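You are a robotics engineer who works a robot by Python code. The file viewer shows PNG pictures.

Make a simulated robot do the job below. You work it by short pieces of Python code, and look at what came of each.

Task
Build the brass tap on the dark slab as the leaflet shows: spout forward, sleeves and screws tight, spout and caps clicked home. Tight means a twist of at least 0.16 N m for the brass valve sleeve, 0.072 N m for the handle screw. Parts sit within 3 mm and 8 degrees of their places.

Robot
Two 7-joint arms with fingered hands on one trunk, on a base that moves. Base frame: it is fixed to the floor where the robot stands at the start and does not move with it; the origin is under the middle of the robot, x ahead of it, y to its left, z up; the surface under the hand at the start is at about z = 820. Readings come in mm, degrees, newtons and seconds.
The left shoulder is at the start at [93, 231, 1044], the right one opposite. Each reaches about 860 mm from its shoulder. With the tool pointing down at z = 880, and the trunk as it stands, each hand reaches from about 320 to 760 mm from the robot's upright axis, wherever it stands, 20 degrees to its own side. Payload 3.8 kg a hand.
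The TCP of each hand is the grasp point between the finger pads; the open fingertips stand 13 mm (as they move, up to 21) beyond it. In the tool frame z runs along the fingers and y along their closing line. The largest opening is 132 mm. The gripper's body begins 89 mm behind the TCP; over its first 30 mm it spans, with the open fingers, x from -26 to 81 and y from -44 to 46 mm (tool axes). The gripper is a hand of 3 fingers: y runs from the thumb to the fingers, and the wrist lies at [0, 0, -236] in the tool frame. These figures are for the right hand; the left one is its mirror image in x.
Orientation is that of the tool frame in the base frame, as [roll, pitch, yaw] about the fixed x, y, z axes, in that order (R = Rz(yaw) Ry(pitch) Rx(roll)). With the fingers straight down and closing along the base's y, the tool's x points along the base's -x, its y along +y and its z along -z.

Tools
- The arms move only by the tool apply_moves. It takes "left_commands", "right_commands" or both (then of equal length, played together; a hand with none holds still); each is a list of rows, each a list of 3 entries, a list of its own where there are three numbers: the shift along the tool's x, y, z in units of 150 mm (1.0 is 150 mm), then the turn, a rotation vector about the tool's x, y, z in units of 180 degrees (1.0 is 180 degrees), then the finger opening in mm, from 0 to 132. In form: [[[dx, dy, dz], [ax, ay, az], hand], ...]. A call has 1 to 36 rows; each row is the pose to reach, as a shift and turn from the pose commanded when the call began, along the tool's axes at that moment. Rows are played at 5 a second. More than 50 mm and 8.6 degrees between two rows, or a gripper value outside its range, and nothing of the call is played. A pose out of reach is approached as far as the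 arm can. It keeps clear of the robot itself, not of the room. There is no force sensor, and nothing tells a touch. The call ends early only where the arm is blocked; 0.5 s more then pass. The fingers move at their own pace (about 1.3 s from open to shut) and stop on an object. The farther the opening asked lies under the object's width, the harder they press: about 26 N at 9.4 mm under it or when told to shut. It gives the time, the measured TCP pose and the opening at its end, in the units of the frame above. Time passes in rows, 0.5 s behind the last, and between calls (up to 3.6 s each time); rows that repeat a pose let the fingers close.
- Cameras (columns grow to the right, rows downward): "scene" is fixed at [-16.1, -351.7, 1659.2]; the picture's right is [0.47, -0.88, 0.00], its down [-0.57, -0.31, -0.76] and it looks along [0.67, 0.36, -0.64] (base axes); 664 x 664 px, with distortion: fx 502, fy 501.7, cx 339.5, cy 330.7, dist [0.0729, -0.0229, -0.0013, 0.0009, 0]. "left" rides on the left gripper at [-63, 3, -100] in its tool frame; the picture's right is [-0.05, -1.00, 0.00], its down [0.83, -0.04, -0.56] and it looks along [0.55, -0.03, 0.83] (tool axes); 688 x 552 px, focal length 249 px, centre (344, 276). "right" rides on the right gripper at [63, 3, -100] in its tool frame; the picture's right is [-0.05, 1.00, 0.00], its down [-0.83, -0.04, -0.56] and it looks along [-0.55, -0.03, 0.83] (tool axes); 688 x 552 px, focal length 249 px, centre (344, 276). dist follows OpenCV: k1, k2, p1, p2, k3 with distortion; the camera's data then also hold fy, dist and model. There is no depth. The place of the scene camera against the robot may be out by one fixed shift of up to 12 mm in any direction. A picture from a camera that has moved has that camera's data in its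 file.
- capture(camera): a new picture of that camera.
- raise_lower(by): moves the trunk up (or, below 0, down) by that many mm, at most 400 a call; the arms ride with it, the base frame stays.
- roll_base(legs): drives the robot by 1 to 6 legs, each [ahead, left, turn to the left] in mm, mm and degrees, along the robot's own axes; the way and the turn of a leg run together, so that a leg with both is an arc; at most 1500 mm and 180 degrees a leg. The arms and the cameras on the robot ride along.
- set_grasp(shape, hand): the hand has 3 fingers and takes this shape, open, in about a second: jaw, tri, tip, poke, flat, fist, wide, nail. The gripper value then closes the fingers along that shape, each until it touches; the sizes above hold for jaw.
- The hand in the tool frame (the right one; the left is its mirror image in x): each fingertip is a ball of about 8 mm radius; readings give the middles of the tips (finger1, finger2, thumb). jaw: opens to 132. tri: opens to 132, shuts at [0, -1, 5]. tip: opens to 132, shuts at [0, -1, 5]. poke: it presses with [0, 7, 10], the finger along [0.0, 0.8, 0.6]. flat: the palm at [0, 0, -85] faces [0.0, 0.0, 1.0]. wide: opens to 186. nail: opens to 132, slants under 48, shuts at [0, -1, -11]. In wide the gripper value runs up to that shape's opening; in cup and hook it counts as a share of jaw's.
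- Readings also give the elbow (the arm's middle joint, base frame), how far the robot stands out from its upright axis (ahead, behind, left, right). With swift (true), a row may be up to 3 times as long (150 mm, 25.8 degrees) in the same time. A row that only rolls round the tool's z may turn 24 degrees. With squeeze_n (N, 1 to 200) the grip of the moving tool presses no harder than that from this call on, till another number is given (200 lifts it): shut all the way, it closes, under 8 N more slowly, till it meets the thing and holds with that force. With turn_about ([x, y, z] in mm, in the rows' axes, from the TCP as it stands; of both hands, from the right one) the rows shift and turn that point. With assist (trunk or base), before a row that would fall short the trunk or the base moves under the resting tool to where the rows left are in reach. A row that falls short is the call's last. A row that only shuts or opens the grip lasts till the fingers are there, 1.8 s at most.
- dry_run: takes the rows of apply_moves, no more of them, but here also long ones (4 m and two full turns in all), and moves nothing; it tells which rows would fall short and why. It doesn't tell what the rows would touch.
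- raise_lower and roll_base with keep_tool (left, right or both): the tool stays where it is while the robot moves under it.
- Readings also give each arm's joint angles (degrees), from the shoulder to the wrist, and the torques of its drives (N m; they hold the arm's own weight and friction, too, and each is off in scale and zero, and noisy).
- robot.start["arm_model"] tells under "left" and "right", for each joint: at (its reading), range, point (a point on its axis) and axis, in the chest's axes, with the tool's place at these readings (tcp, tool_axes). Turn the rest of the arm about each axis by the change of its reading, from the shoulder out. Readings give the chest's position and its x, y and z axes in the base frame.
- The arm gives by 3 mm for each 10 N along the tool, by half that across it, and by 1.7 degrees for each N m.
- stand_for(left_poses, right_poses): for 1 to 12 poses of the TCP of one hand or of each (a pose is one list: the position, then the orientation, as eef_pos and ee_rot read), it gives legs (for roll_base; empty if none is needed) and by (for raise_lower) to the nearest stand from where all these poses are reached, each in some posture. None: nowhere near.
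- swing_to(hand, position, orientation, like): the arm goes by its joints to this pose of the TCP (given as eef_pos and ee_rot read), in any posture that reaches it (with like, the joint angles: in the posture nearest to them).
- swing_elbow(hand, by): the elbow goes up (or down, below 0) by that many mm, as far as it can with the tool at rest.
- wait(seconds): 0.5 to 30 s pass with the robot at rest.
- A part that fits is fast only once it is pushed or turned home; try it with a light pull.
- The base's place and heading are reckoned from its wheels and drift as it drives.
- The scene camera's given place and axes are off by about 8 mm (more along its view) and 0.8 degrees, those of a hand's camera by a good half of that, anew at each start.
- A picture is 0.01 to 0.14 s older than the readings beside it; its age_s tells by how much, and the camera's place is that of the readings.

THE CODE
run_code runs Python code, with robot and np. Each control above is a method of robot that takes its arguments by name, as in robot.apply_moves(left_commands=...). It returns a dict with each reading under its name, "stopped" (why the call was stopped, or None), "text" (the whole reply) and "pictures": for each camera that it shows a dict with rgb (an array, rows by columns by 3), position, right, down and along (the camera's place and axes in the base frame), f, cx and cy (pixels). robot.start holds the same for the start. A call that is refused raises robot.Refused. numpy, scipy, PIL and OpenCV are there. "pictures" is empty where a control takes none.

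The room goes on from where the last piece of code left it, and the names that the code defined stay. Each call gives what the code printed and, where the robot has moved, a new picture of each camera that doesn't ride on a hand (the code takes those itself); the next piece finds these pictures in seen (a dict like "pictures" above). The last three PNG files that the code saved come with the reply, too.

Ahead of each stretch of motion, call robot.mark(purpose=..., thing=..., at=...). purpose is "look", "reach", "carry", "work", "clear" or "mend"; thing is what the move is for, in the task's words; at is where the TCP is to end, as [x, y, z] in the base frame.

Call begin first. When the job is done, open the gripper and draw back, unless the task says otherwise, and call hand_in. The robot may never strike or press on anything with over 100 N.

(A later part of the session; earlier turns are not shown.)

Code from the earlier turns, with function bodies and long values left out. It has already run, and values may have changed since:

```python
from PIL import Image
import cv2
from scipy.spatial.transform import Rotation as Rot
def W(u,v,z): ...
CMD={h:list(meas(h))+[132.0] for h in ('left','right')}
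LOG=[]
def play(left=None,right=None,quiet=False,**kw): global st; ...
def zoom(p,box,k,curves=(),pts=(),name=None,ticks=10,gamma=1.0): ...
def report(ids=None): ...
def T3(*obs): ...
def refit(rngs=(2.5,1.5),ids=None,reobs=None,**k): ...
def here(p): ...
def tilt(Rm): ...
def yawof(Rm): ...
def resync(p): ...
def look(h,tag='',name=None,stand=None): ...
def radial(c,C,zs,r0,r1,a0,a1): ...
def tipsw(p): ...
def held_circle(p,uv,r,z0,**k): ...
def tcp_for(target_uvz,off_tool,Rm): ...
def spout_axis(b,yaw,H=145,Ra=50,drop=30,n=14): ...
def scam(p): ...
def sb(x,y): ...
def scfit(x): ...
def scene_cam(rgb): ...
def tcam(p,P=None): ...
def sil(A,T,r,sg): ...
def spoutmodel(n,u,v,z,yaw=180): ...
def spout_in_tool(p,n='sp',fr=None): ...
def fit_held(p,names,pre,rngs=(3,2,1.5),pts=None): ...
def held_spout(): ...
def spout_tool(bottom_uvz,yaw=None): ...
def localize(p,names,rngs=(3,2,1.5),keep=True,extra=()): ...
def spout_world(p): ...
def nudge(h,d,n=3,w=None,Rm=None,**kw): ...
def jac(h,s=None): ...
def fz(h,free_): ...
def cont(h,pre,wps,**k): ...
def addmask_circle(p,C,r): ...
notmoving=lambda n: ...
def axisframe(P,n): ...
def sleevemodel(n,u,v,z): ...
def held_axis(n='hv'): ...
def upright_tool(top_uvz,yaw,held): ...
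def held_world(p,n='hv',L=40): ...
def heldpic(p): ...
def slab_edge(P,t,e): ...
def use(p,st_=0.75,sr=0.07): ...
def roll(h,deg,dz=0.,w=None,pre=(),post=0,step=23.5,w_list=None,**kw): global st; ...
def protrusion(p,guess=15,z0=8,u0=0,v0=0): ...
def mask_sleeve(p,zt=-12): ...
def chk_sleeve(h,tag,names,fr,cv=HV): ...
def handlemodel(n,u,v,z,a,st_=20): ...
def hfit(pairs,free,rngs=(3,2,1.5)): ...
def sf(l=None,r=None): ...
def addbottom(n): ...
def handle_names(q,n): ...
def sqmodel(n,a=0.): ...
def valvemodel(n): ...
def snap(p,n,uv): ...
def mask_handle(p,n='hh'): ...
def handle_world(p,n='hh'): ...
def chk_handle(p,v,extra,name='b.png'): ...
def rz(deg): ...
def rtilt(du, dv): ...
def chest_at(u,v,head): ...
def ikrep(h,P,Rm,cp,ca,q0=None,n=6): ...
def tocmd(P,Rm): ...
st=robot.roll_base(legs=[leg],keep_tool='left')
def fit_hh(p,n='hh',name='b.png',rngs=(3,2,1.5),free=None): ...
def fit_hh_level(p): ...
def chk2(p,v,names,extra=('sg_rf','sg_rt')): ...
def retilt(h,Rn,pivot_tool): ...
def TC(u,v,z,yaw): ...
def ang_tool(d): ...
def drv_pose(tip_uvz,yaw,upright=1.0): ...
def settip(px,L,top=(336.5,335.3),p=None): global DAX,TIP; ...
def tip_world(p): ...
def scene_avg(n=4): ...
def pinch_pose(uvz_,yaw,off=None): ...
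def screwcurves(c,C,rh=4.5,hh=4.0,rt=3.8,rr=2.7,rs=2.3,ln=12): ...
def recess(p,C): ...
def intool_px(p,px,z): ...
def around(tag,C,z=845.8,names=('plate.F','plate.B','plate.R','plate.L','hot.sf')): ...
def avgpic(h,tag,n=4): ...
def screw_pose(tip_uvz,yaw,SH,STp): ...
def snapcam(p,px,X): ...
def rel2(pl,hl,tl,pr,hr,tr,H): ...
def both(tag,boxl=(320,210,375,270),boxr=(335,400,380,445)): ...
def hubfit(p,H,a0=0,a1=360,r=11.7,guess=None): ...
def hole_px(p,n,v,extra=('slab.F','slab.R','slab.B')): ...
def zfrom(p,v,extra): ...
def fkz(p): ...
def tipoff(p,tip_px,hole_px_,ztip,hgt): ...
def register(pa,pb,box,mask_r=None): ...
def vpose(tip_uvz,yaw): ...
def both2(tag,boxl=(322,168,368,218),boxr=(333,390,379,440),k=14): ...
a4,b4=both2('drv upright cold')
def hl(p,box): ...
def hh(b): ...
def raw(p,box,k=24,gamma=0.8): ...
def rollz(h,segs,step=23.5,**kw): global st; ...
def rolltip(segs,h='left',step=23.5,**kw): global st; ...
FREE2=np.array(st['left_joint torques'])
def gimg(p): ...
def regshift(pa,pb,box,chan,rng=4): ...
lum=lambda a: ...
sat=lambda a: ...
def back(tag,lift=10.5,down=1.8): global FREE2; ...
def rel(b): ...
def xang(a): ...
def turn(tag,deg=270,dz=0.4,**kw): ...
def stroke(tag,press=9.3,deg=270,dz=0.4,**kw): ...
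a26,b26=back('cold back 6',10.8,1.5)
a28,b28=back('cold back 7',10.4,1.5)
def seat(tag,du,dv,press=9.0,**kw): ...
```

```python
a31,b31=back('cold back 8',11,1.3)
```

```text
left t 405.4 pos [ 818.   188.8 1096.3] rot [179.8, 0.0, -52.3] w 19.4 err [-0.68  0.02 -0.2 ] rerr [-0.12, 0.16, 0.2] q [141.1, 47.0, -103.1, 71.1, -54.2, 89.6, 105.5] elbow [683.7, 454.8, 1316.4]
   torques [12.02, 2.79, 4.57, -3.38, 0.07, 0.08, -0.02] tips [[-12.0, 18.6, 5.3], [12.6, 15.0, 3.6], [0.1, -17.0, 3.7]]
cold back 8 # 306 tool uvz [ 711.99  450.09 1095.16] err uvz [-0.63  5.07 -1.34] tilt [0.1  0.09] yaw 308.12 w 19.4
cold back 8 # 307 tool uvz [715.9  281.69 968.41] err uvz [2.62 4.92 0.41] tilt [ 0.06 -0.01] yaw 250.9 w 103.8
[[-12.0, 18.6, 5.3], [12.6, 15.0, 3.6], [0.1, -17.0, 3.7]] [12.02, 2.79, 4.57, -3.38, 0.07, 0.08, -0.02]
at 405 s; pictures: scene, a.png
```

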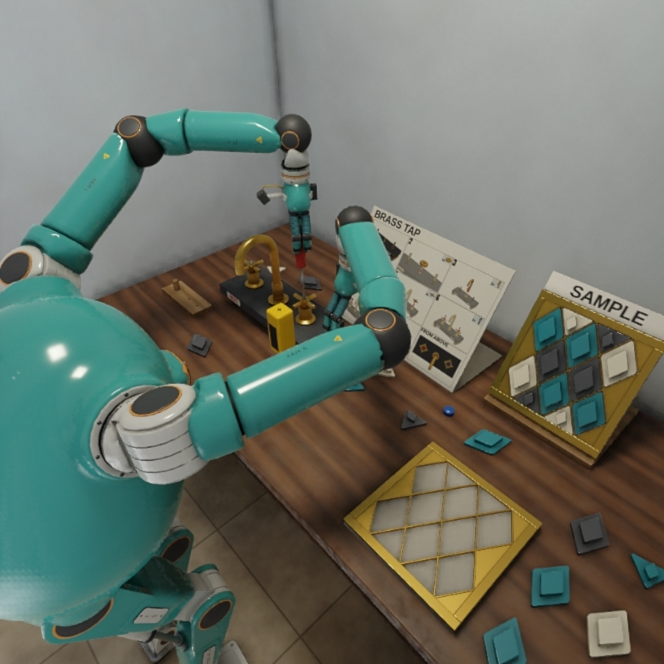

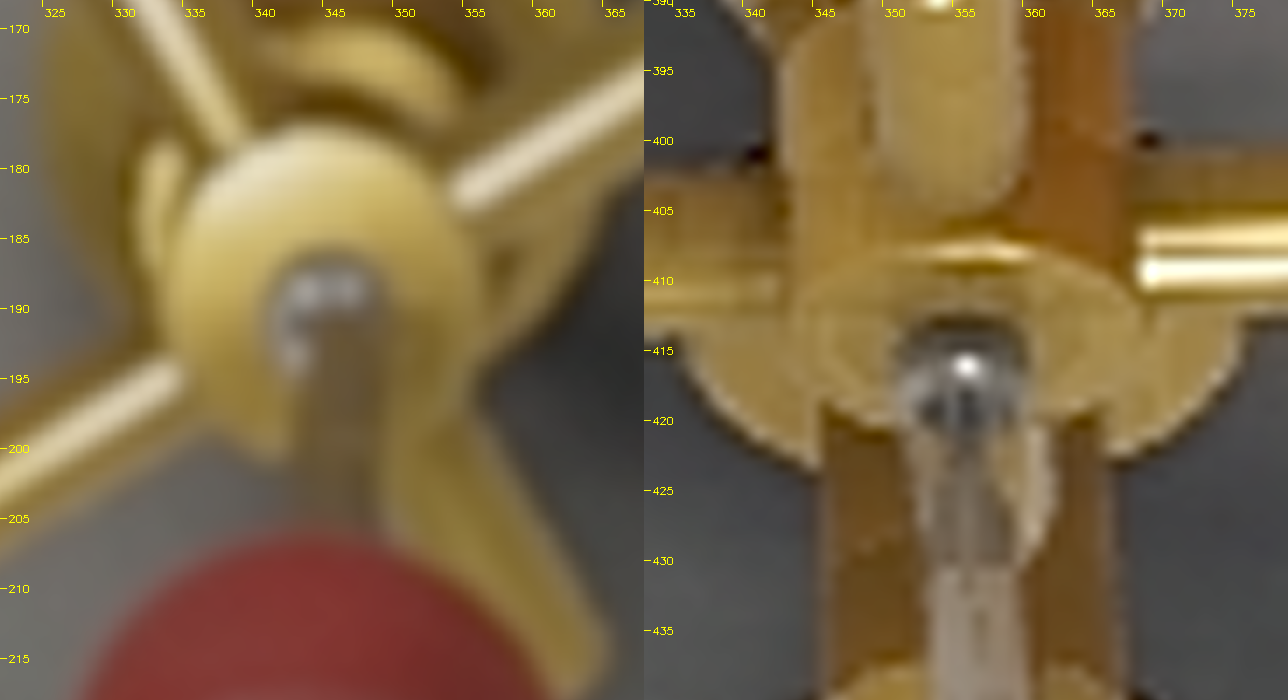

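```python
a32,b32=seat('cold in 9',-0.2,-0.6,10)
zt=here(a32)[0][2]
if zt<1092.6:
    for k in range(3):
        a33,b33=turn('cold 9.%d'%k,90,0.1)
        if abs(xang(a33)[0]+42.6)>2.5 or st['left_joint torques'][6]<-0.08: print('resistance');break
```

```text
left t 407.3 pos [ 817.3  188.6 1092.3] rot [179.7, -0.2, -52.6] w 19.7 err [-0.99  0.33  5.8 ] rerr [-0.34, 0.12, -0.1] q [140.7, 47.2, -103.0, 71.7, -54.5, 89.0, 105.5] elbow [685.6, 457.3, 1314.6]
fz -8.173495938216726
cold in 9 # 308 tool uvz [ 711.33  449.52 1091.55] err uvz [-1.08  5.1   5.05] tilt [-0.05  0.36] yaw 308.0 w 19.7
cold in 9 # 309 tool uvz [714.8  281.11 969.58] err uvz [1.52 4.33 1.58] tilt [ 0.06 -0.17] yaw 251.02 w 103.8
[[-12.0, 18.6, 5.3], [12.6, 15.0, 3.6], [0.1, -17.0, 3.7]] [8.24, 1.27, 2.4, -1.57, -0.05, 0.06, -0.03]
head sunk px (-3.1, 0.68, array([0.1, 0.1])) (-42.1, (338.5, 329.9))
left t 408.6 pos [ 817.4  188.6 1092.1] rot [-179.9, -0.1, -142.2] w 19.8 err [-0.89  0.33  5.7 ] rerr [-0.14, 0.02, 0.3] q [134.6, 47.9, -90.6, 71.6, -62.7, 95.1, 19.4] elbow [699.7, 458.3, 1287.8]
   torques [8.51, 1.12, 2.29, -1.34, 0.06, 0.05, -0.03] tips [[-12.0, 18.6, 5.3], [12.6, 15.0, 3.6], [0.1, -17.0, 3.7]]
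fz -8.00979859415156
cold 9.0 # 310 tool uvz [ 712.15  450.81 1090.98] err uvz [-0.26  6.38  4.58] tilt [-0.1   0.14] yaw 218.18 w 19.8
cold 9.0 # 311 tool uvz [714.72 281.15 969.97] err uvz [1.44 4.38 1.97] tilt [ 0.04 -0.16] yaw 251.02 w 103.8
[[-12.0, 18.6, 5.3], [12.6, 15.0, 3.6], [0.1, -17.0, 3.7]] [8.51, 1.12, 2.29, -1.34, 0.06, 0.05, -0.03]
head sunk px (-3.4, 0.7, array([-0.2, -0.5])) cross (-42.7, (338.7, 331.7))
left t 409.8 pos [ 817.7  188.2 1092.2] rot [179.6, 0.3, 127.3] w 19.8 err [-0.59 -0.07  5.9 ] rerr [0.0, -0.5, -0.19] q [129.8, 47.6, -80.6, 71.8, -69.4, 100.3, -68.4] elbow [712.3, 458.0, 1264.5]
   torques [8.8, 1.26, 2.72, -1.04, 0.08, 0.12, 0.04] tips [[-12.0, 18.6, 5.3], [12.6, 15.0, 3.6], [0.1, -17.0, 3.7]]
fz -7.238169942387597
cold 9.1 # 312 tool uvz [ 711.88  450.59 1090.52] err uvz [-0.54  6.16  4.22] tilt [-0.35 -0.08] yaw 128.0 w 19.8
cold 9.1 # 313 tool uvz [714.79 281.28 970.07] err uvz [1.5  4.51 2.07] tilt [ 0.03 -0.16] yaw 251.02 w 103.8
[[-12.0, 18.6, 5.3], [12.6, 15.0, 3.6], [0.1, -17.0, 3.7]] [8.8, 1.26, 2.72, -1.04, 0.08, 0.12, 0.04]
head sunk px (-3.6, 0.67, array([ 0. , -0.5])) cross (-42.7, (339.7, 331.3))
left t 411.1 pos [ 818.7  187.5 1092.6] rot [179.7, -0.1, 37.4] w 19.9 err [ 0.41 -0.77  6.4 ] rerr [-0.18, -0.26, -0.1] q [126.5, 47.0, -73.7, 71.6, -73.6, 103.9, -157.4] elbow [717.9, 456.6, 1245.4]
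   torques [8.87, 1.6, 2.8, -0.83, -0.07, 0.06, -0.02] tips [[-12.0, 18.6, 5.3], [12.6, 15.0, 3.6], [0.1, -17.0, 3.7]]
fz -6.884094245861099
cold 9.2 # 314 tool uvz [ 713.92  448.68 1091.57] err uvz [1.51 4.26 5.37] tilt [-0.33  0.12] yaw 37.98 w 19.9
cold 9.2 # 315 tool uvz [716.71 280.91 970.4 ] err uvz [3.43 4.13 2.4 ] tilt [-0.2  -0.08] yaw 250.96 w 103.8
[[-12.0, 18.6, 5.3], [12.6, 15.0, 3.6], [0.1, -17.0, 3.7]] [8.87, 1.6, 2.8, -0.83, -0.07, 0.06, -0.02]
head sunk px (-3.5, 0.69, array([ 0.2, -1.3])) cross (-42.5, (339.2, 330.5))
at 411 s; pictures: scene, a.png
```

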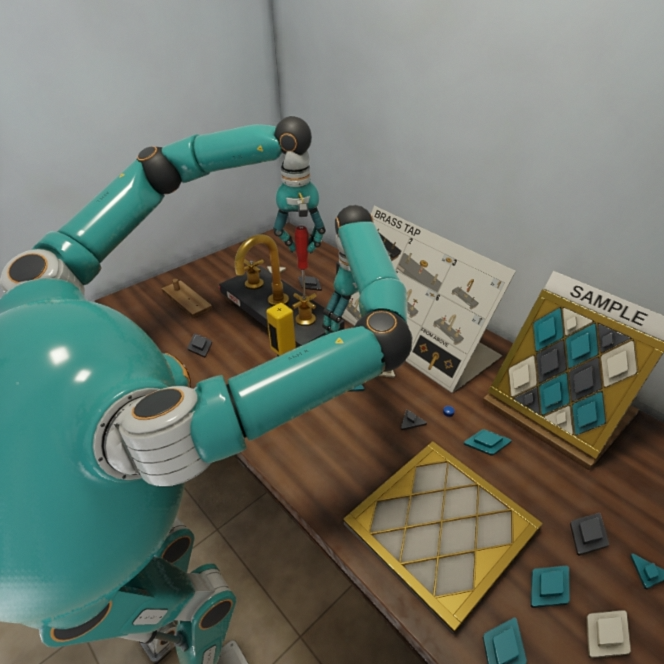

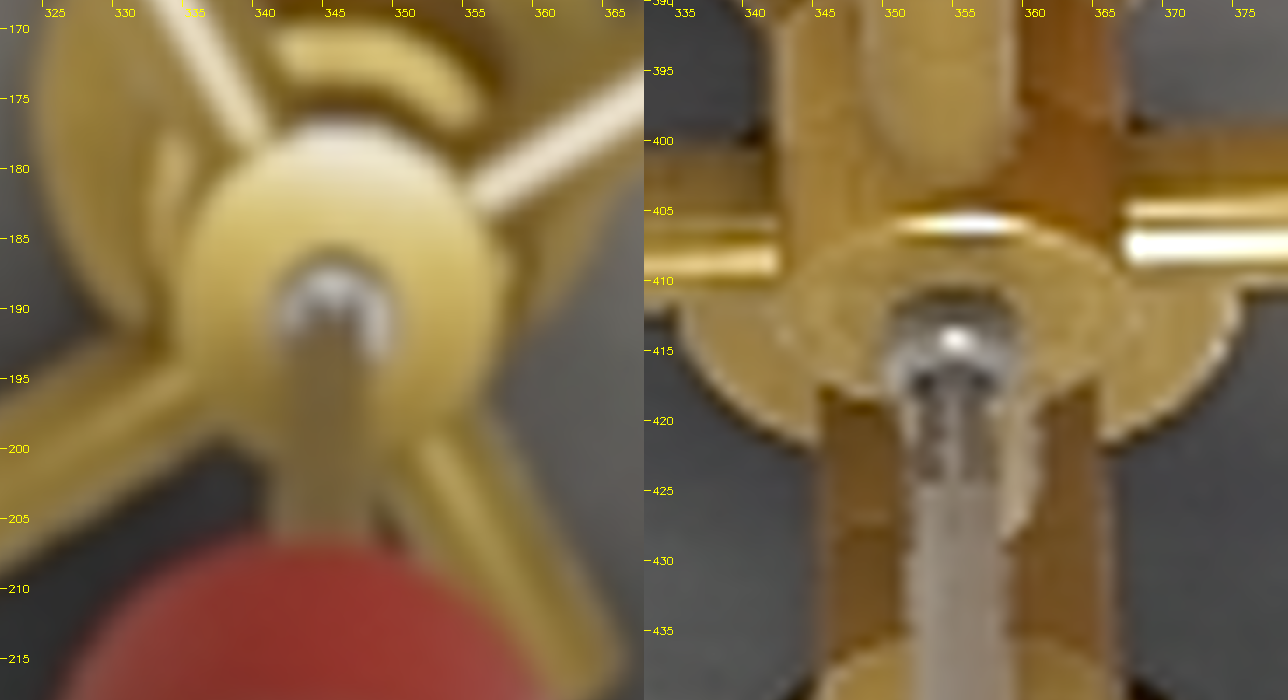

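```python
a34,b34=back('cold back 9',11.3,1.3)
```

```text
left t 414.7 pos [ 820.5  187.7 1095.7] rot [-179.9, 0.0, -52.4] w 19.3 err [ 2.21 -0.57 -0.5 ] rerr [0.06, -0.08, 0.1] q [141.8, 46.8, -103.5, 70.7, -54.0, 89.9, 105.3] elbow [685.5, 454.1, 1316.9]
   torques [11.9, 2.22, 4.72, -3.05, 0.11, 0.14, 0.01] tips [[-12.0, 18.6, 5.3], [12.6, 15.0, 3.6], [-0.2, -17.6, 3.8]]
cold back 9 # 316 tool uvz [ 713.54  448.53 1095.3 ] err uvz [ 1.13  4.11 -0.9 ] tilt [-0.06 -0.11] yaw 308.09 w 19.3
cold back 9 # 317 tool uvz [716.49 281.2  968.85] err uvz [3.2  4.42 0.85] tilt [-0.05 -0.04] yaw 251.01 w 103.8
[[-12.0, 18.6, 5.3], [12.6, 15.0, 3.6], [-0.2, -17.6, 3.8]] [11.9, 2.22, 4.72, -3.05, 0.11, 0.14, 0.01]
at 415 s; pictures: scene, a.png
```

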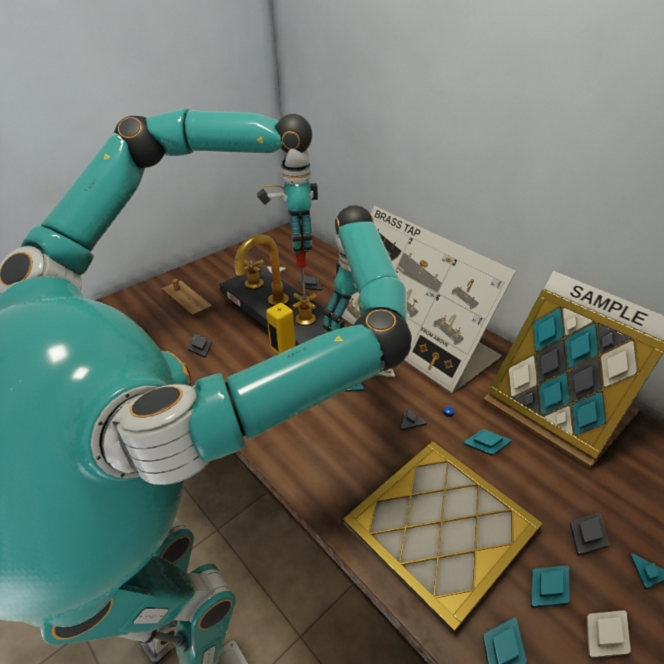

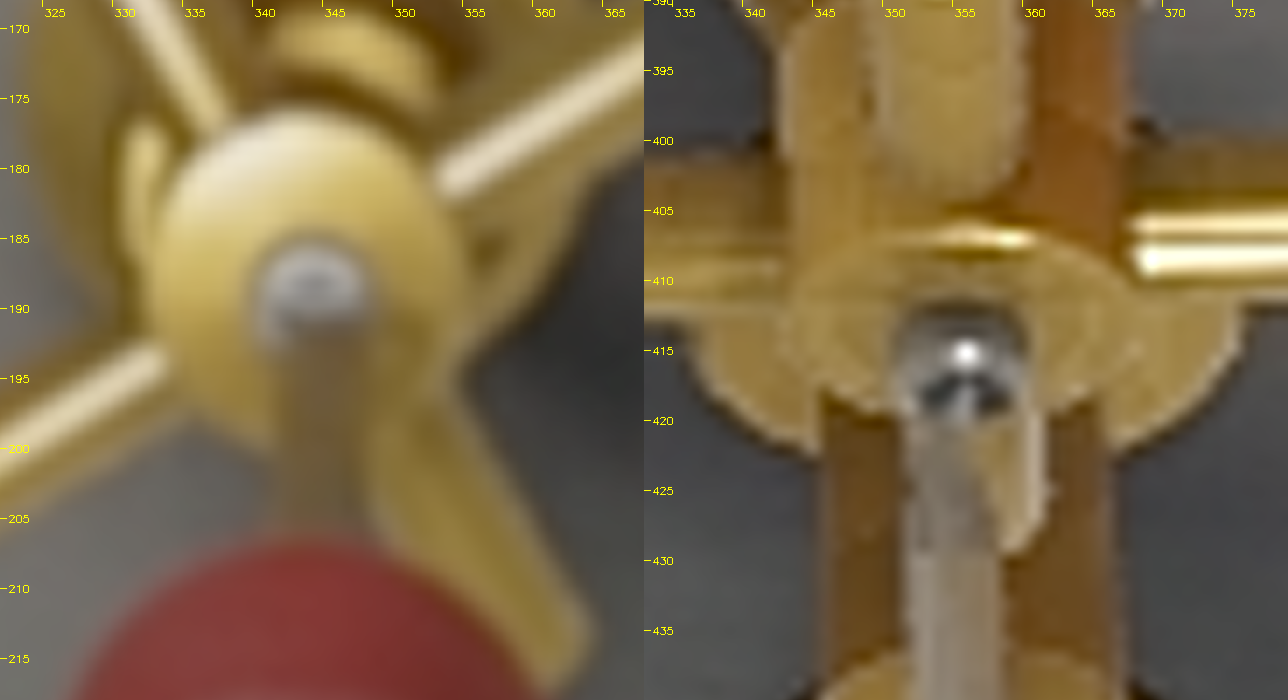

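```python
a35,b35=seat('cold in 10',-1.5,0.5,10.2)
zt=here(a35)[0][2];rs=[]
if zt<1092.2:
    for k in range(3):
        a36,b36=turn('cold 10.%d'%k,90,0.1);rs.append(b36)
        if abs(xang(a36)[0]+42.6)>2.5 or st['left_joint torques'][6]<-0.08: print('resistance');break
```

```text
left t 416.6 pos [ 816.7  190.  1090.6] rot [-179.9, -0.1, -52.6] w 19.4 err [-0.34  0.77  4.6 ] rerr [-0.02, -0.14, -0.1] q [141.5, 47.5, -103.4, 72.4, -54.4, 88.9, 105.8] elbow [686.1, 457.4, 1313.0]
fz -9.159715320663302
cold in 10 # 318 tool uvz [ 709.78  448.45 1090.88] err uvz [-1.14  3.52  4.88] tilt [-0.12  0.12] yaw 307.8 w 19.4
cold in 10 # 319 tool uvz [715.72 280.91 969.38] err uvz [2.44 4.14 1.38] tilt [-0.02  0.02] yaw 250.95 w 103.8
[[-12.0, 18.6, 5.3], [12.6, 15.0, 3.6], [-0.7, -16.5, 3.8]] [7.59, 0.27, 2.42, -1.33, 0.01, 0.02, -0.01]
head sunk px (-1.6, 0.61, array([-0.1,  0. ])) (-43.2, (339.6, 329.2))
left t 417.9 pos [ 816.9  189.4 1092.7] rot [-179.5, 0.1, -142.2] w 19.9 err [-0.14  0.17  6.8 ] rerr [-0.33, -0.38, 0.3] q [135.8, 48.7, -91.2, 72.7, -62.4, 94.7, 19.9] elbow [701.2, 466.8, 1287.8]
   torques [8.34, 0.54, 2.4, -1.16, 0.07, 0.05, 0.0] tips [[-12.0, 18.6, 5.3], [12.6, 15.0, 3.6], [-0.7, -16.5, 3.8]]
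fz -8.076866606554166
cold 10.0 # 320 tool uvz [ 710.75  450.   1092.08] err uvz [-0.17  5.07  6.18] tilt [-0.49  0.36] yaw 218.3 w 19.9
cold 10.0 # 321 tool uvz [715.73 281.08 969.87] err uvz [2.44 4.31 1.87] tilt [-0.06  0.03] yaw 250.95 w 103.8
[[-12.0, 18.6, 5.3], [12.6, 15.0, 3.6], [-0.7, -16.5, 3.8]] [8.34, 0.54, 2.4, -1.16, 0.07, 0.05, 0.0]
head sunk px (-3.5, 0.78, array([-0.1, -0.5])) cross (-42.9, (339.6, 331.1))
left t 419.2 pos [ 817.   188.6 1091.5] rot [179.7, 0.4, 127.6] w 19.9 err [-0.04 -0.63  5.7 ] rerr [-0.13, -0.48, 0.11] q [130.2, 48.1, -81.7, 72.6, -68.6, 99.2, -68.0] elbow [707.5, 464.1, 1267.0]
   torques [8.67, 1.37, 2.53, -0.89, 0.14, 0.15, -0.02] tips [[-12.0, 18.6, 5.3], [12.6, 15.0, 3.6], [0.3, -17.7, 3.7]]
fz -7.176259125682489
cold 10.1 # 322 tool uvz [ 710.59  447.62 1091.49] err uvz [-0.32  2.69  5.69] tilt [-0.48  0.11] yaw 128.27 w 19.9
cold 10.1 # 323 tool uvz [715.71 280.77 969.15] err uvz [2.43 4.   1.15] tilt [-0.    0.05] yaw 250.96 w 103.8
[[-12.0, 18.6, 5.3], [12.6, 15.0, 3.6], [0.3, -17.7, 3.7]] [8.67, 1.37, 2.53, -0.89, 0.14, 0.15, -0.02]
head sunk px (-3.4, 0.66, array([-0.2,  0.3])) cross (-43.2, (341.9, 332.1))
left t 420.4 pos [ 816.9  190.1 1090. ] rot [179.5, 0.1, 37.4] w 19.9 err [-0.14  0.87  4.3 ] rerr [-0.46, -0.22, -0.09] q [124.6, 47.2, -72.6, 72.7, -74.3, 103.7, -156.8] elbow [717.6, 463.3, 1247.2]
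   torques [8.46, 2.09, 2.77, -0.59, 0.01, 0.17, -0.01] tips [[-12.0, 18.6, 5.3], [12.6, 15.0, 3.6], [-0.4, -17.1, 3.7]]
fz -6.931551238525879
cold 10.2 # 324 tool uvz [ 710.99  449.3  1090.75] err uvz [0.08 4.38 5.05] tilt [-0.31  0.24] yaw 37.92 w 19.9
cold 10.2 # 325 tool uvz [715.84 280.84 969.37] err uvz [2.55 4.06 1.37] tilt [-0.02  0.03] yaw 250.96 w 103.8
[[-12.0, 18.6, 5.3], [12.6, 15.0, 3.6], [-0.4, -17.1, 3.7]] [8.46, 2.09, 2.77, -0.59, 0.01, 0.17, -0.01]
head sunk px (-3.2, 0.79, array([0. , 0.1])) cross (-44.2, (342.5, 330.4))
at 420 s; pictures: scene, a.png
```

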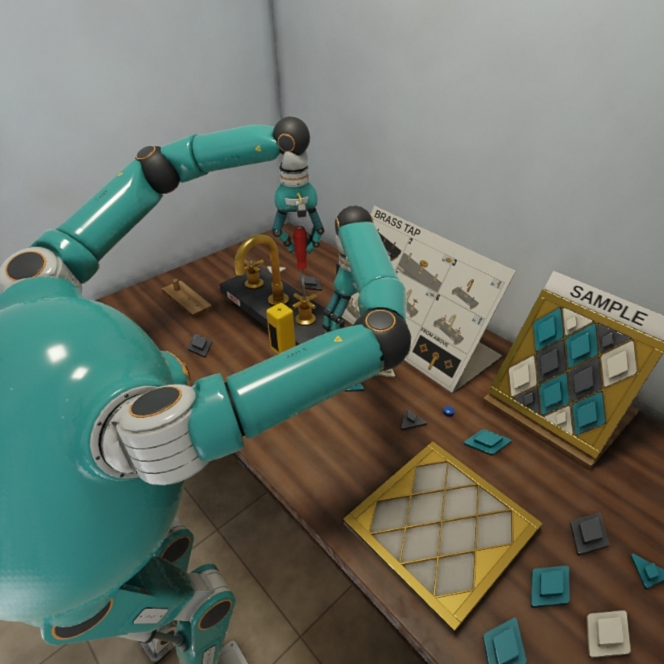

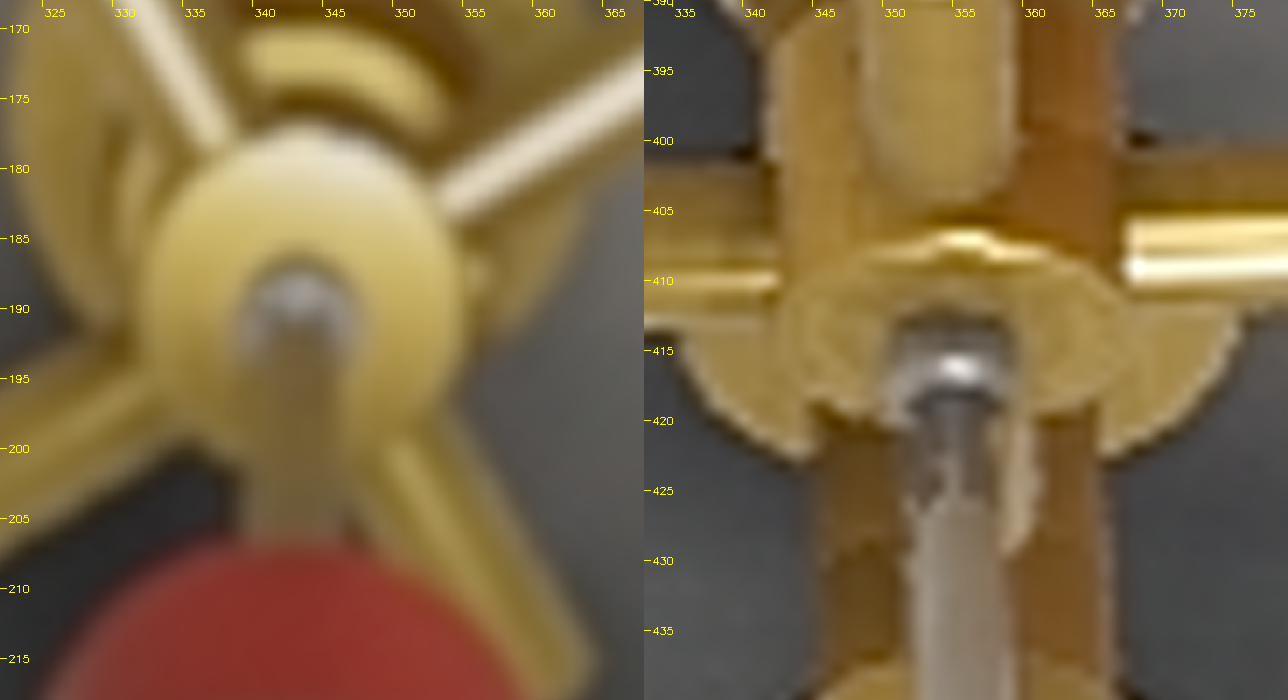

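```python
ids=[251,271,283,293,297,303,305,311,313,315,321,323,325]
ims=[]
for i in ids:
    b=LOG[i];s0,_=regshift(b4,b,(314,396,398,412),sat)
    a=np.clip(gimg(b)/255,0,1)**0.7*255;k=12;x0,y0=346+s0[0],404+s0[1]
    im=cv2.warpAffine(a.astype(np.uint8),np.array([[k,0,-x0*k],[0,k,-y0*k]]),(19*k,28*k),flags=cv2.INTER_CUBIC)
    for y in (411,414,418,426): cv2.line(im,(0,(y-404)*k),(25,(y-404)*k),(255,0,0),1);cv2.line(im,(19*k-25,(y-404)*k),(19*k,(y-404)*k),(255,0,0),1)
    cv2.putText(im,b['tag'],(3,12),0,0.45,(255,255,255),1);ims.append(im)
ims.append(ims[0]*0)
Image.fromarray(np.vstack([np.hstack(ims[:7]),np.hstack(ims[7:])])).save('a.png')
```

```text
at 420 s; pictures: a.png
```

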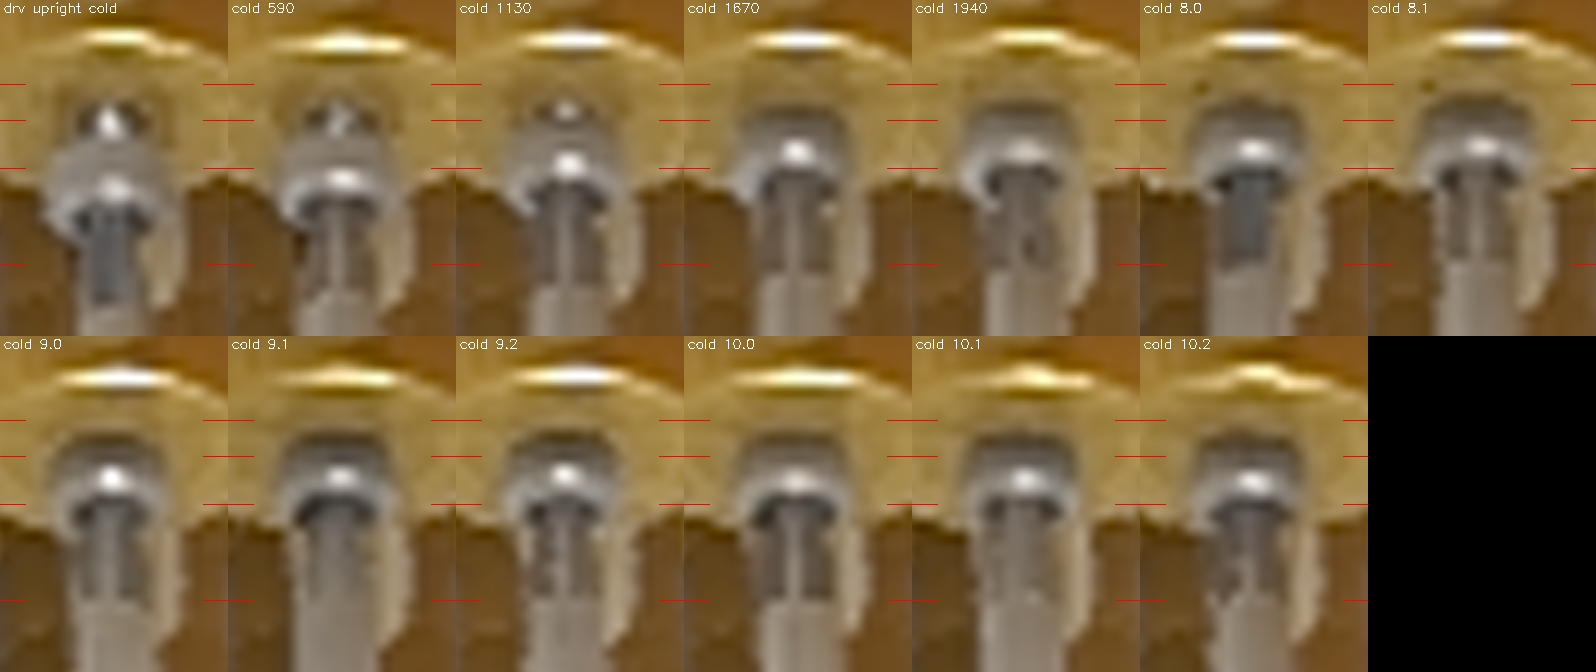

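```python
rollz('left',[(0,-11.5,3),(-270,1.0,0)],squeeze_n=200)
FREE2=np.array(st['left_joint torques']);a37,b37=both2('cold back 10')
Image.fromarray(np.hstack([raw(b,(348,407,364,428),16) for b in (b26,b28,b31,b34,b37)])).save('b.png')
```

```text
left t 424.1 pos [ 816.9  189.2 1098.3] rot [-179.9, -0.1, -52.4] w 19.4 err [-0.14 -0.03  2.1 ] rerr [-0.02, -0.14, 0.1] q [142.1, 47.4, -103.2, 71.8, -54.2, 89.7, 105.9] elbow [686.3, 459.0, 1315.4]
   torques [11.46, 2.46, 4.36, -2.65, -0.05, 0.03, 0.06] tips [[-12.0, 18.6, 5.3], [12.6, 15.0, 3.6], [-0.4, -17.0, 3.8]]
cold back 10 # 326 tool uvz [ 712.36  450.08 1096.25] err uvz [1.45 5.16 0.05] tilt [-0.18 -0.05] yaw 308.14 w 19.4
cold back 10 # 327 tool uvz [716.38 281.07 970.45] err uvz [3.09 4.29 2.45] tilt [-0.03 -0.14] yaw 250.89 w 103.8
[[-12.0, 18.6, 5.3], [12.6, 15.0, 3.6], [-0.4, -17.0, 3.8]] [11.46, 2.46, 4.36, -2.65, -0.05, 0.03, 0.06]
at 424 s; pictures: scene, a.png, b.png
```

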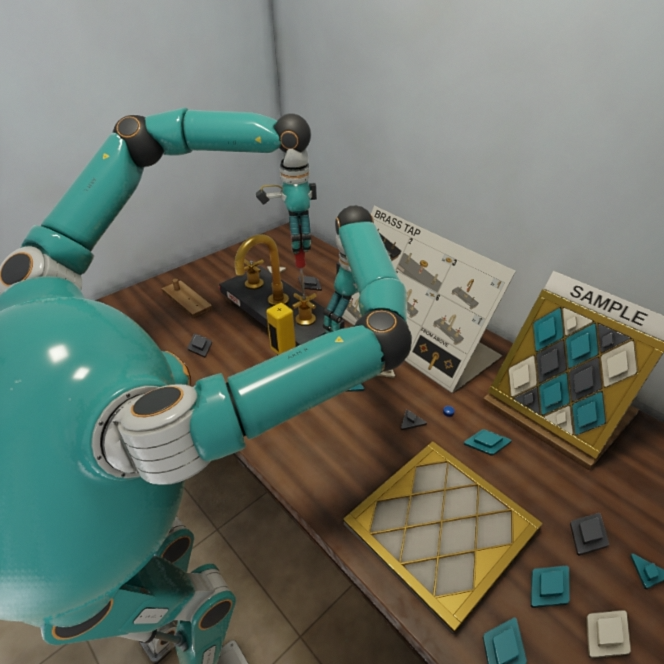

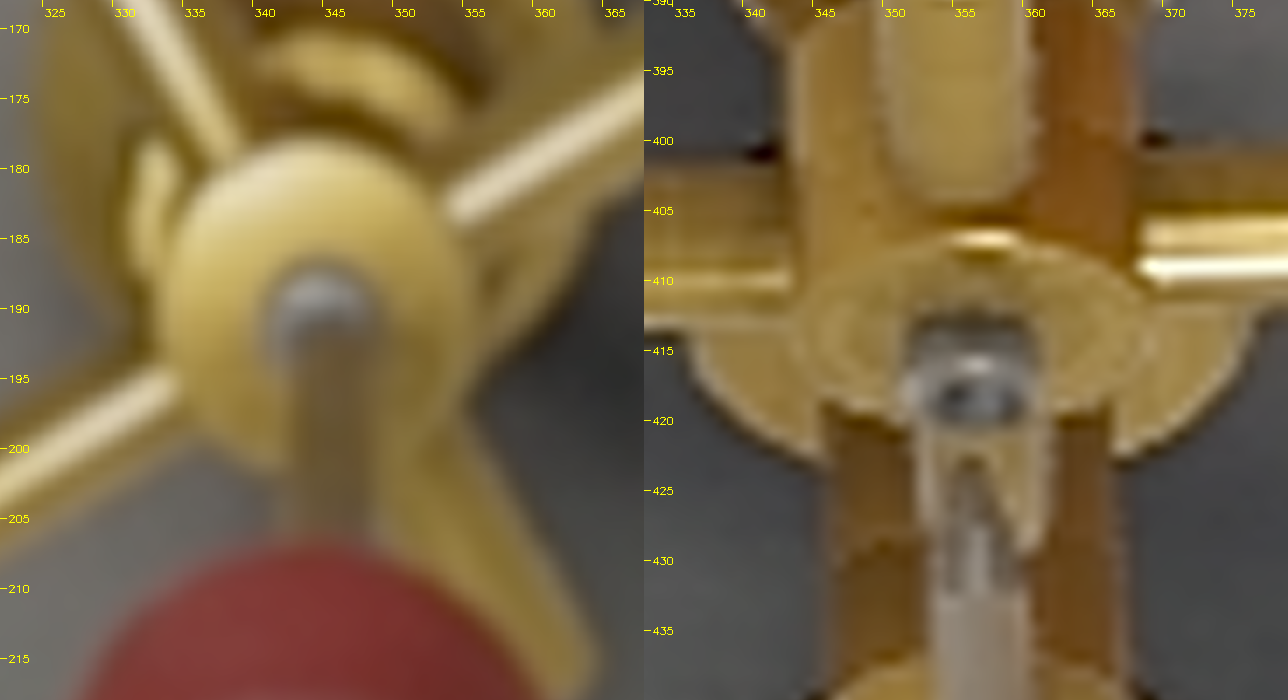

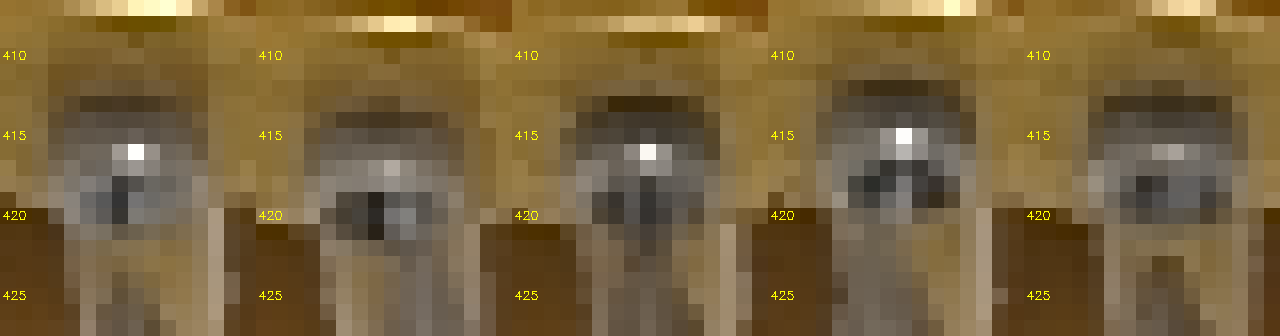

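```python
rollz('left',[(0,17,8)])
print('fz',fz('left',FREE2));a38,b38=both2('cold in 11');print(xang(a38))
def step(tag,deg,dz=0,n=2,pic=True):
    global st
    P,Rm,w=CMD['left']
    rows=[[[0,0,dz*(i+1)/n/150],[0,0,deg*(i+1)/n/180],float(w)] for i in range(n)]
    st=robot.apply_moves(left_commands=rows);CMD['left']=[P+Rm[:,2]*dz,Rm@Rot.from_euler('z',deg,degrees=True).as_matrix(),w]
    a=avgpic('left',tag,2);b=avgpic('right',tag,2) if pic else None
    print('   >>',tag,'J7',st['left_joint torques'][6],'q7',st['left_joint angles'][6],'fz %.1f'%fz('left',FREE2),'z',st['left_eef_pos'][2],'cross',xang(a),st['left_fingertips'],st['stopped'])
    return a,b
S=[]
if here(a38)[0][2]<1092.2:
    for k in range(3):
        S.append(step('cold 11.%d'%k,12))
        if st['left_joint torques'][6]<-0.1: break
    Image.fromarray(np.hstack([zoom(b,(345,404,367,436),12,gamma=0.7,ticks=5) for b in [b38]+[s[1] for s in S]])).save('b.png')
```

```text
left t 425.8 pos [ 816.2  188.1 1091.8] rot [180.0, -0.7, -52.5] w 20.7 err [-0.84 -1.13 12.6 ] rerr [-0.56, -0.43, 0.0] q [141.4, 47.6, -103.1, 72.7, -54.7, 88.5, 106.2] elbow [686.6, 454.0, 1312.8]
   torques [4.7, 0.18, 0.23, 0.22, -0.17, -0.04, 0.07] tips [[-12.0, 18.6, 5.3], [12.6, 15.0, 3.6], [-0.8, -16.5, 3.3]]
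fz -14.417255556761747
cold in 11 # 328 tool uvz [ 710.22  447.8  1091.27] err uvz [-0.69  2.87 12.07] tilt [-0.65  0.25] yaw 308.04 w 20.7
cold in 11 # 329 tool uvz [714.5  280.82 968.89] err uvz [1.22 4.04 0.89] tilt [0.01 0.  ] yaw 250.88 w 103.8
[[-12.0, 18.6, 5.3], [12.6, 15.0, 3.6], [-0.8, -16.5, 3.3]] [4.7, 0.18, 0.23, 0.22, -0.17, -0.04, 0.07]
(-42.7, (335.3, 332.4))
cold 11.0 # 330 tool uvz [ 710.25  447.61 1088.41] err uvz [-0.66  2.68  9.21] tilt [-0.62  0.4 ] yaw 296.06 w 20.7
cold 11.0 # 331 tool uvz [714.66 280.75 969.09] err uvz [1.38 3.98 1.09] tilt [-0.01  0.01] yaw 250.88 w 103.8
   >> cold 11.0 J7 -0.01 q7 95.1 fz -14.9 z 1091.7 cross (-42.7, (335.1, 333.0)) [[-12.0, 18.6, 5.3], [12.6, 15.0, 3.6], [-0.8, -16.5, 3.3]] None
cold 11.1 # 332 tool uvz [ 710.75  448.78 1090.17] err uvz [-0.17  3.85 10.97] tilt [-0.38  0.14] yaw 284.19 w 20.7
cold 11.1 # 333 tool uvz [714.82 280.69 969.39] err uvz [1.54 3.92 1.39] tilt [-0.02  0.01] yaw 250.88 w 103.8
   >> cold 11.1 J7 0.01 q7 83.5 fz -14.3 z 1091.8 cross (-43.0, (335.5, 332.3)) [[-12.0, 18.6, 5.3], [12.6, 15.0, 3.6], [-0.8, -16.5, 3.3]] None
cold 11.2 # 334 tool uvz [ 710.21  448.65 1088.01] err uvz [-0.71  3.72  8.81] tilt [-0.41  0.12] yaw 272.44 w 20.7
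cold 11.2 # 335 tool uvz [714.69 281.37 970.09] err uvz [1.4  4.59 2.09] tilt [-0.08 -0.08] yaw 250.83 w 103.8
   >> cold 11.2 J7 -0.02 q7 71.9 fz -14.0 z 1090.4 cross (-43.4, (335.9, 332.2)) [[-12.0, 18.6, 5.3], [12.6, 15.0, 3.6], [-0.8, -16.5, 3.3]] None
at 428 s; pictures: scene, a.png, b.png
```

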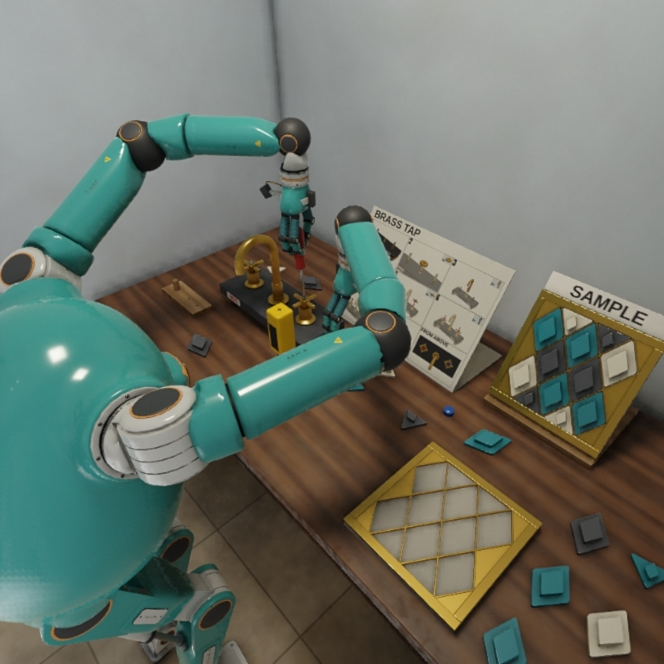

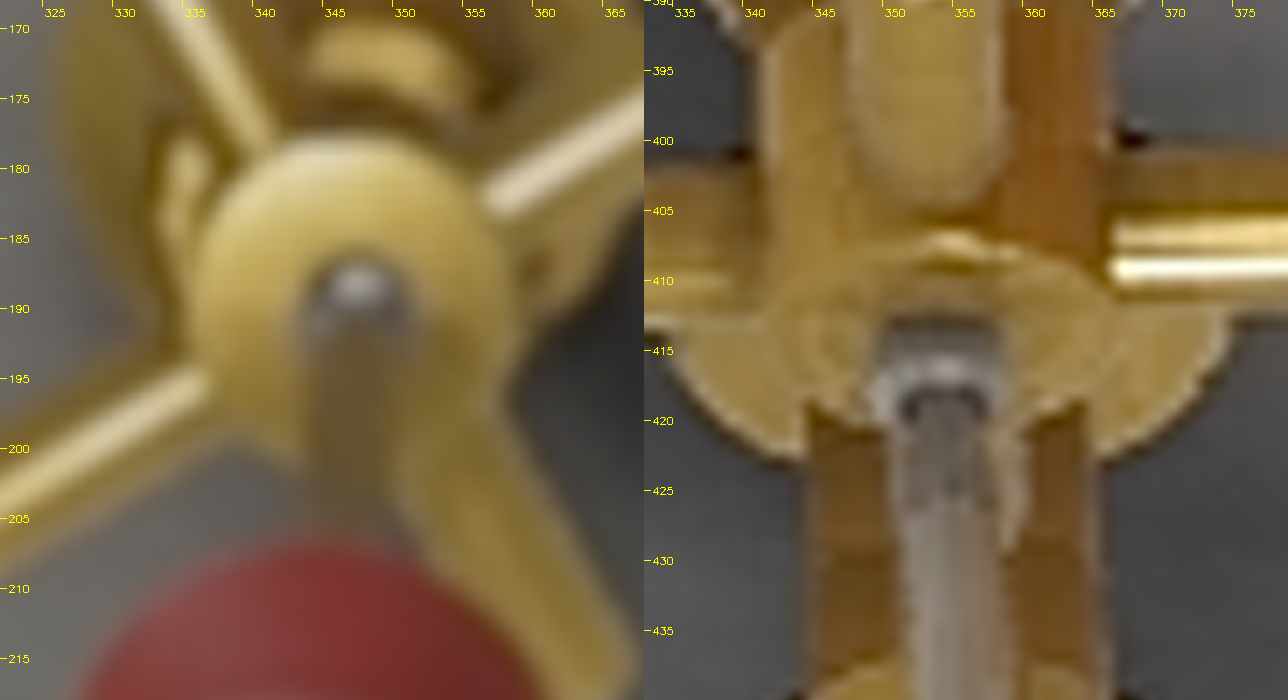

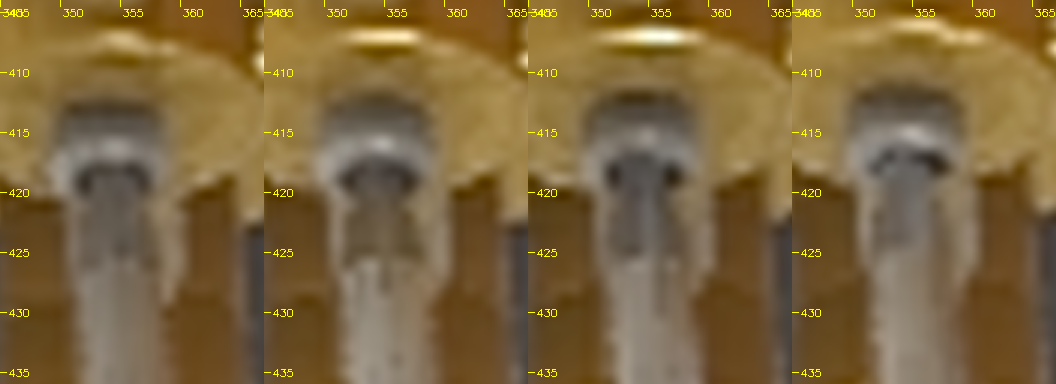

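```python
S.append(step('cold 11.3',12,dz=6,n=4))
for k in range(4,8):
    if st['left_joint torques'][6]<-0.1: break
    S.append(step('cold 11.%d'%k,12,n=3))
Image.fromarray(np.hstack([zoom(b,(345,404,367,436),11,gamma=0.7,ticks=5) for b in [s[1] for s in S[3:]]])).save('b.png')
Image.fromarray(np.hstack([zoom(a,(280,150,410,370),3,gamma=0.7,ticks=20) for a in (a37,S[2][0],S[-1][0])])).save('a.png')
```

```text
cold 11.3 # 336 tool uvz [ 711.1   447.54 1089.46] err uvz [ 0.18  2.61 16.26] tilt [-0.72  0.36] yaw 260.24 w 21.3
cold 11.3 # 337 tool uvz [713.47 281.23 969.06] err uvz [0.19 4.45 1.06] tilt [-0.02 -0.06] yaw 251.0 w 103.8
   >> cold 11.3 J7 -0.02 q7 60.5 fz -20.9 z 1090.8 cross (-42.8, (334.6, 336.0)) [[-12.4, 19.5, 5.2], [12.6, 15.0, 3.6], [-0.8, -16.5, 3.3]] None
cold 11.4 # 338 tool uvz [ 709.92  448.2  1088.34] err uvz [-1.    3.28 15.14] tilt [-0.58  0.31] yaw 248.0 w 21.4
cold 11.4 # 339 tool uvz [713.56 281.45 969.56] err uvz [0.28 4.67 1.56] tilt [-0.06 -0.06] yaw 251.01 w 103.8
   >> cold 11.4 J7 -0.04 q7 49.1 fz -20.3 z 1089.4 cross (-42.6, (333.4, 335.7)) [[-12.4, 19.5, 5.2], [12.6, 15.0, 3.6], [-0.8, -16.5, 3.3]] None
cold 11.5 # 340 tool uvz [ 709.29  447.68 1089.4 ] err uvz [-1.63  2.76 16.2 ] tilt [-0.74  0.15] yaw 236.07 w 21.7
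cold 11.5 # 341 tool uvz [715.15 280.5  969.47] err uvz [1.87 3.73 1.47] tilt [-0.08 -0.06] yaw 250.96 w 103.8
   >> cold 11.5 J7 -0.06 q7 37.6 fz -20.0 z 1089.3 cross (-43.2, (333.9, 336.0)) [[-12.4, 19.5, 5.2], [12.6, 15.0, 3.6], [-0.8, -16.5, 3.3]] None
cold 11.6 # 342 tool uvz [ 709.94  449.27 1089.69] err uvz [-0.98  4.34 16.49] tilt [-0.96  0.3 ] yaw 224.0 w 21.7
cold 11.6 # 343 tool uvz [715.09 280.68 969.57] err uvz [1.8  3.91 1.57] tilt [-0.08 -0.06] yaw 250.97 w 103.8
   >> cold 11.6 J7 -0.06 q7 26.1 fz -19.8 z 1090.1 cross (-44.0, (335.8, 334.7)) [[-11.9, 20.8, 4.1], [12.6, 15.0, 3.6], [-0.8, -16.5, 3.3]] None
cold 11.7 # 344 tool uvz [ 710.76  448.06 1089.13] err uvz [-0.16  3.14 15.93] tilt [-0.54  0.19] yaw 212.27 w 21.7
cold 11.7 # 345 tool uvz [715.21 280.62 969.46] err uvz [1.93 3.84 1.46] tilt [-0.08 -0.05] yaw 250.96 w 103.8
   >> cold 11.7 J7 -0.04 q7 14.4 fz -20.1 z 1089.9 cross (-43.3, (335.1, 336.5)) [[-11.9, 20.8, 4.1], [12.6, 15.0, 3.6], [-0.8, -16.5, 3.3]] None
at 434 s; pictures: scene, b.png, a.png
```

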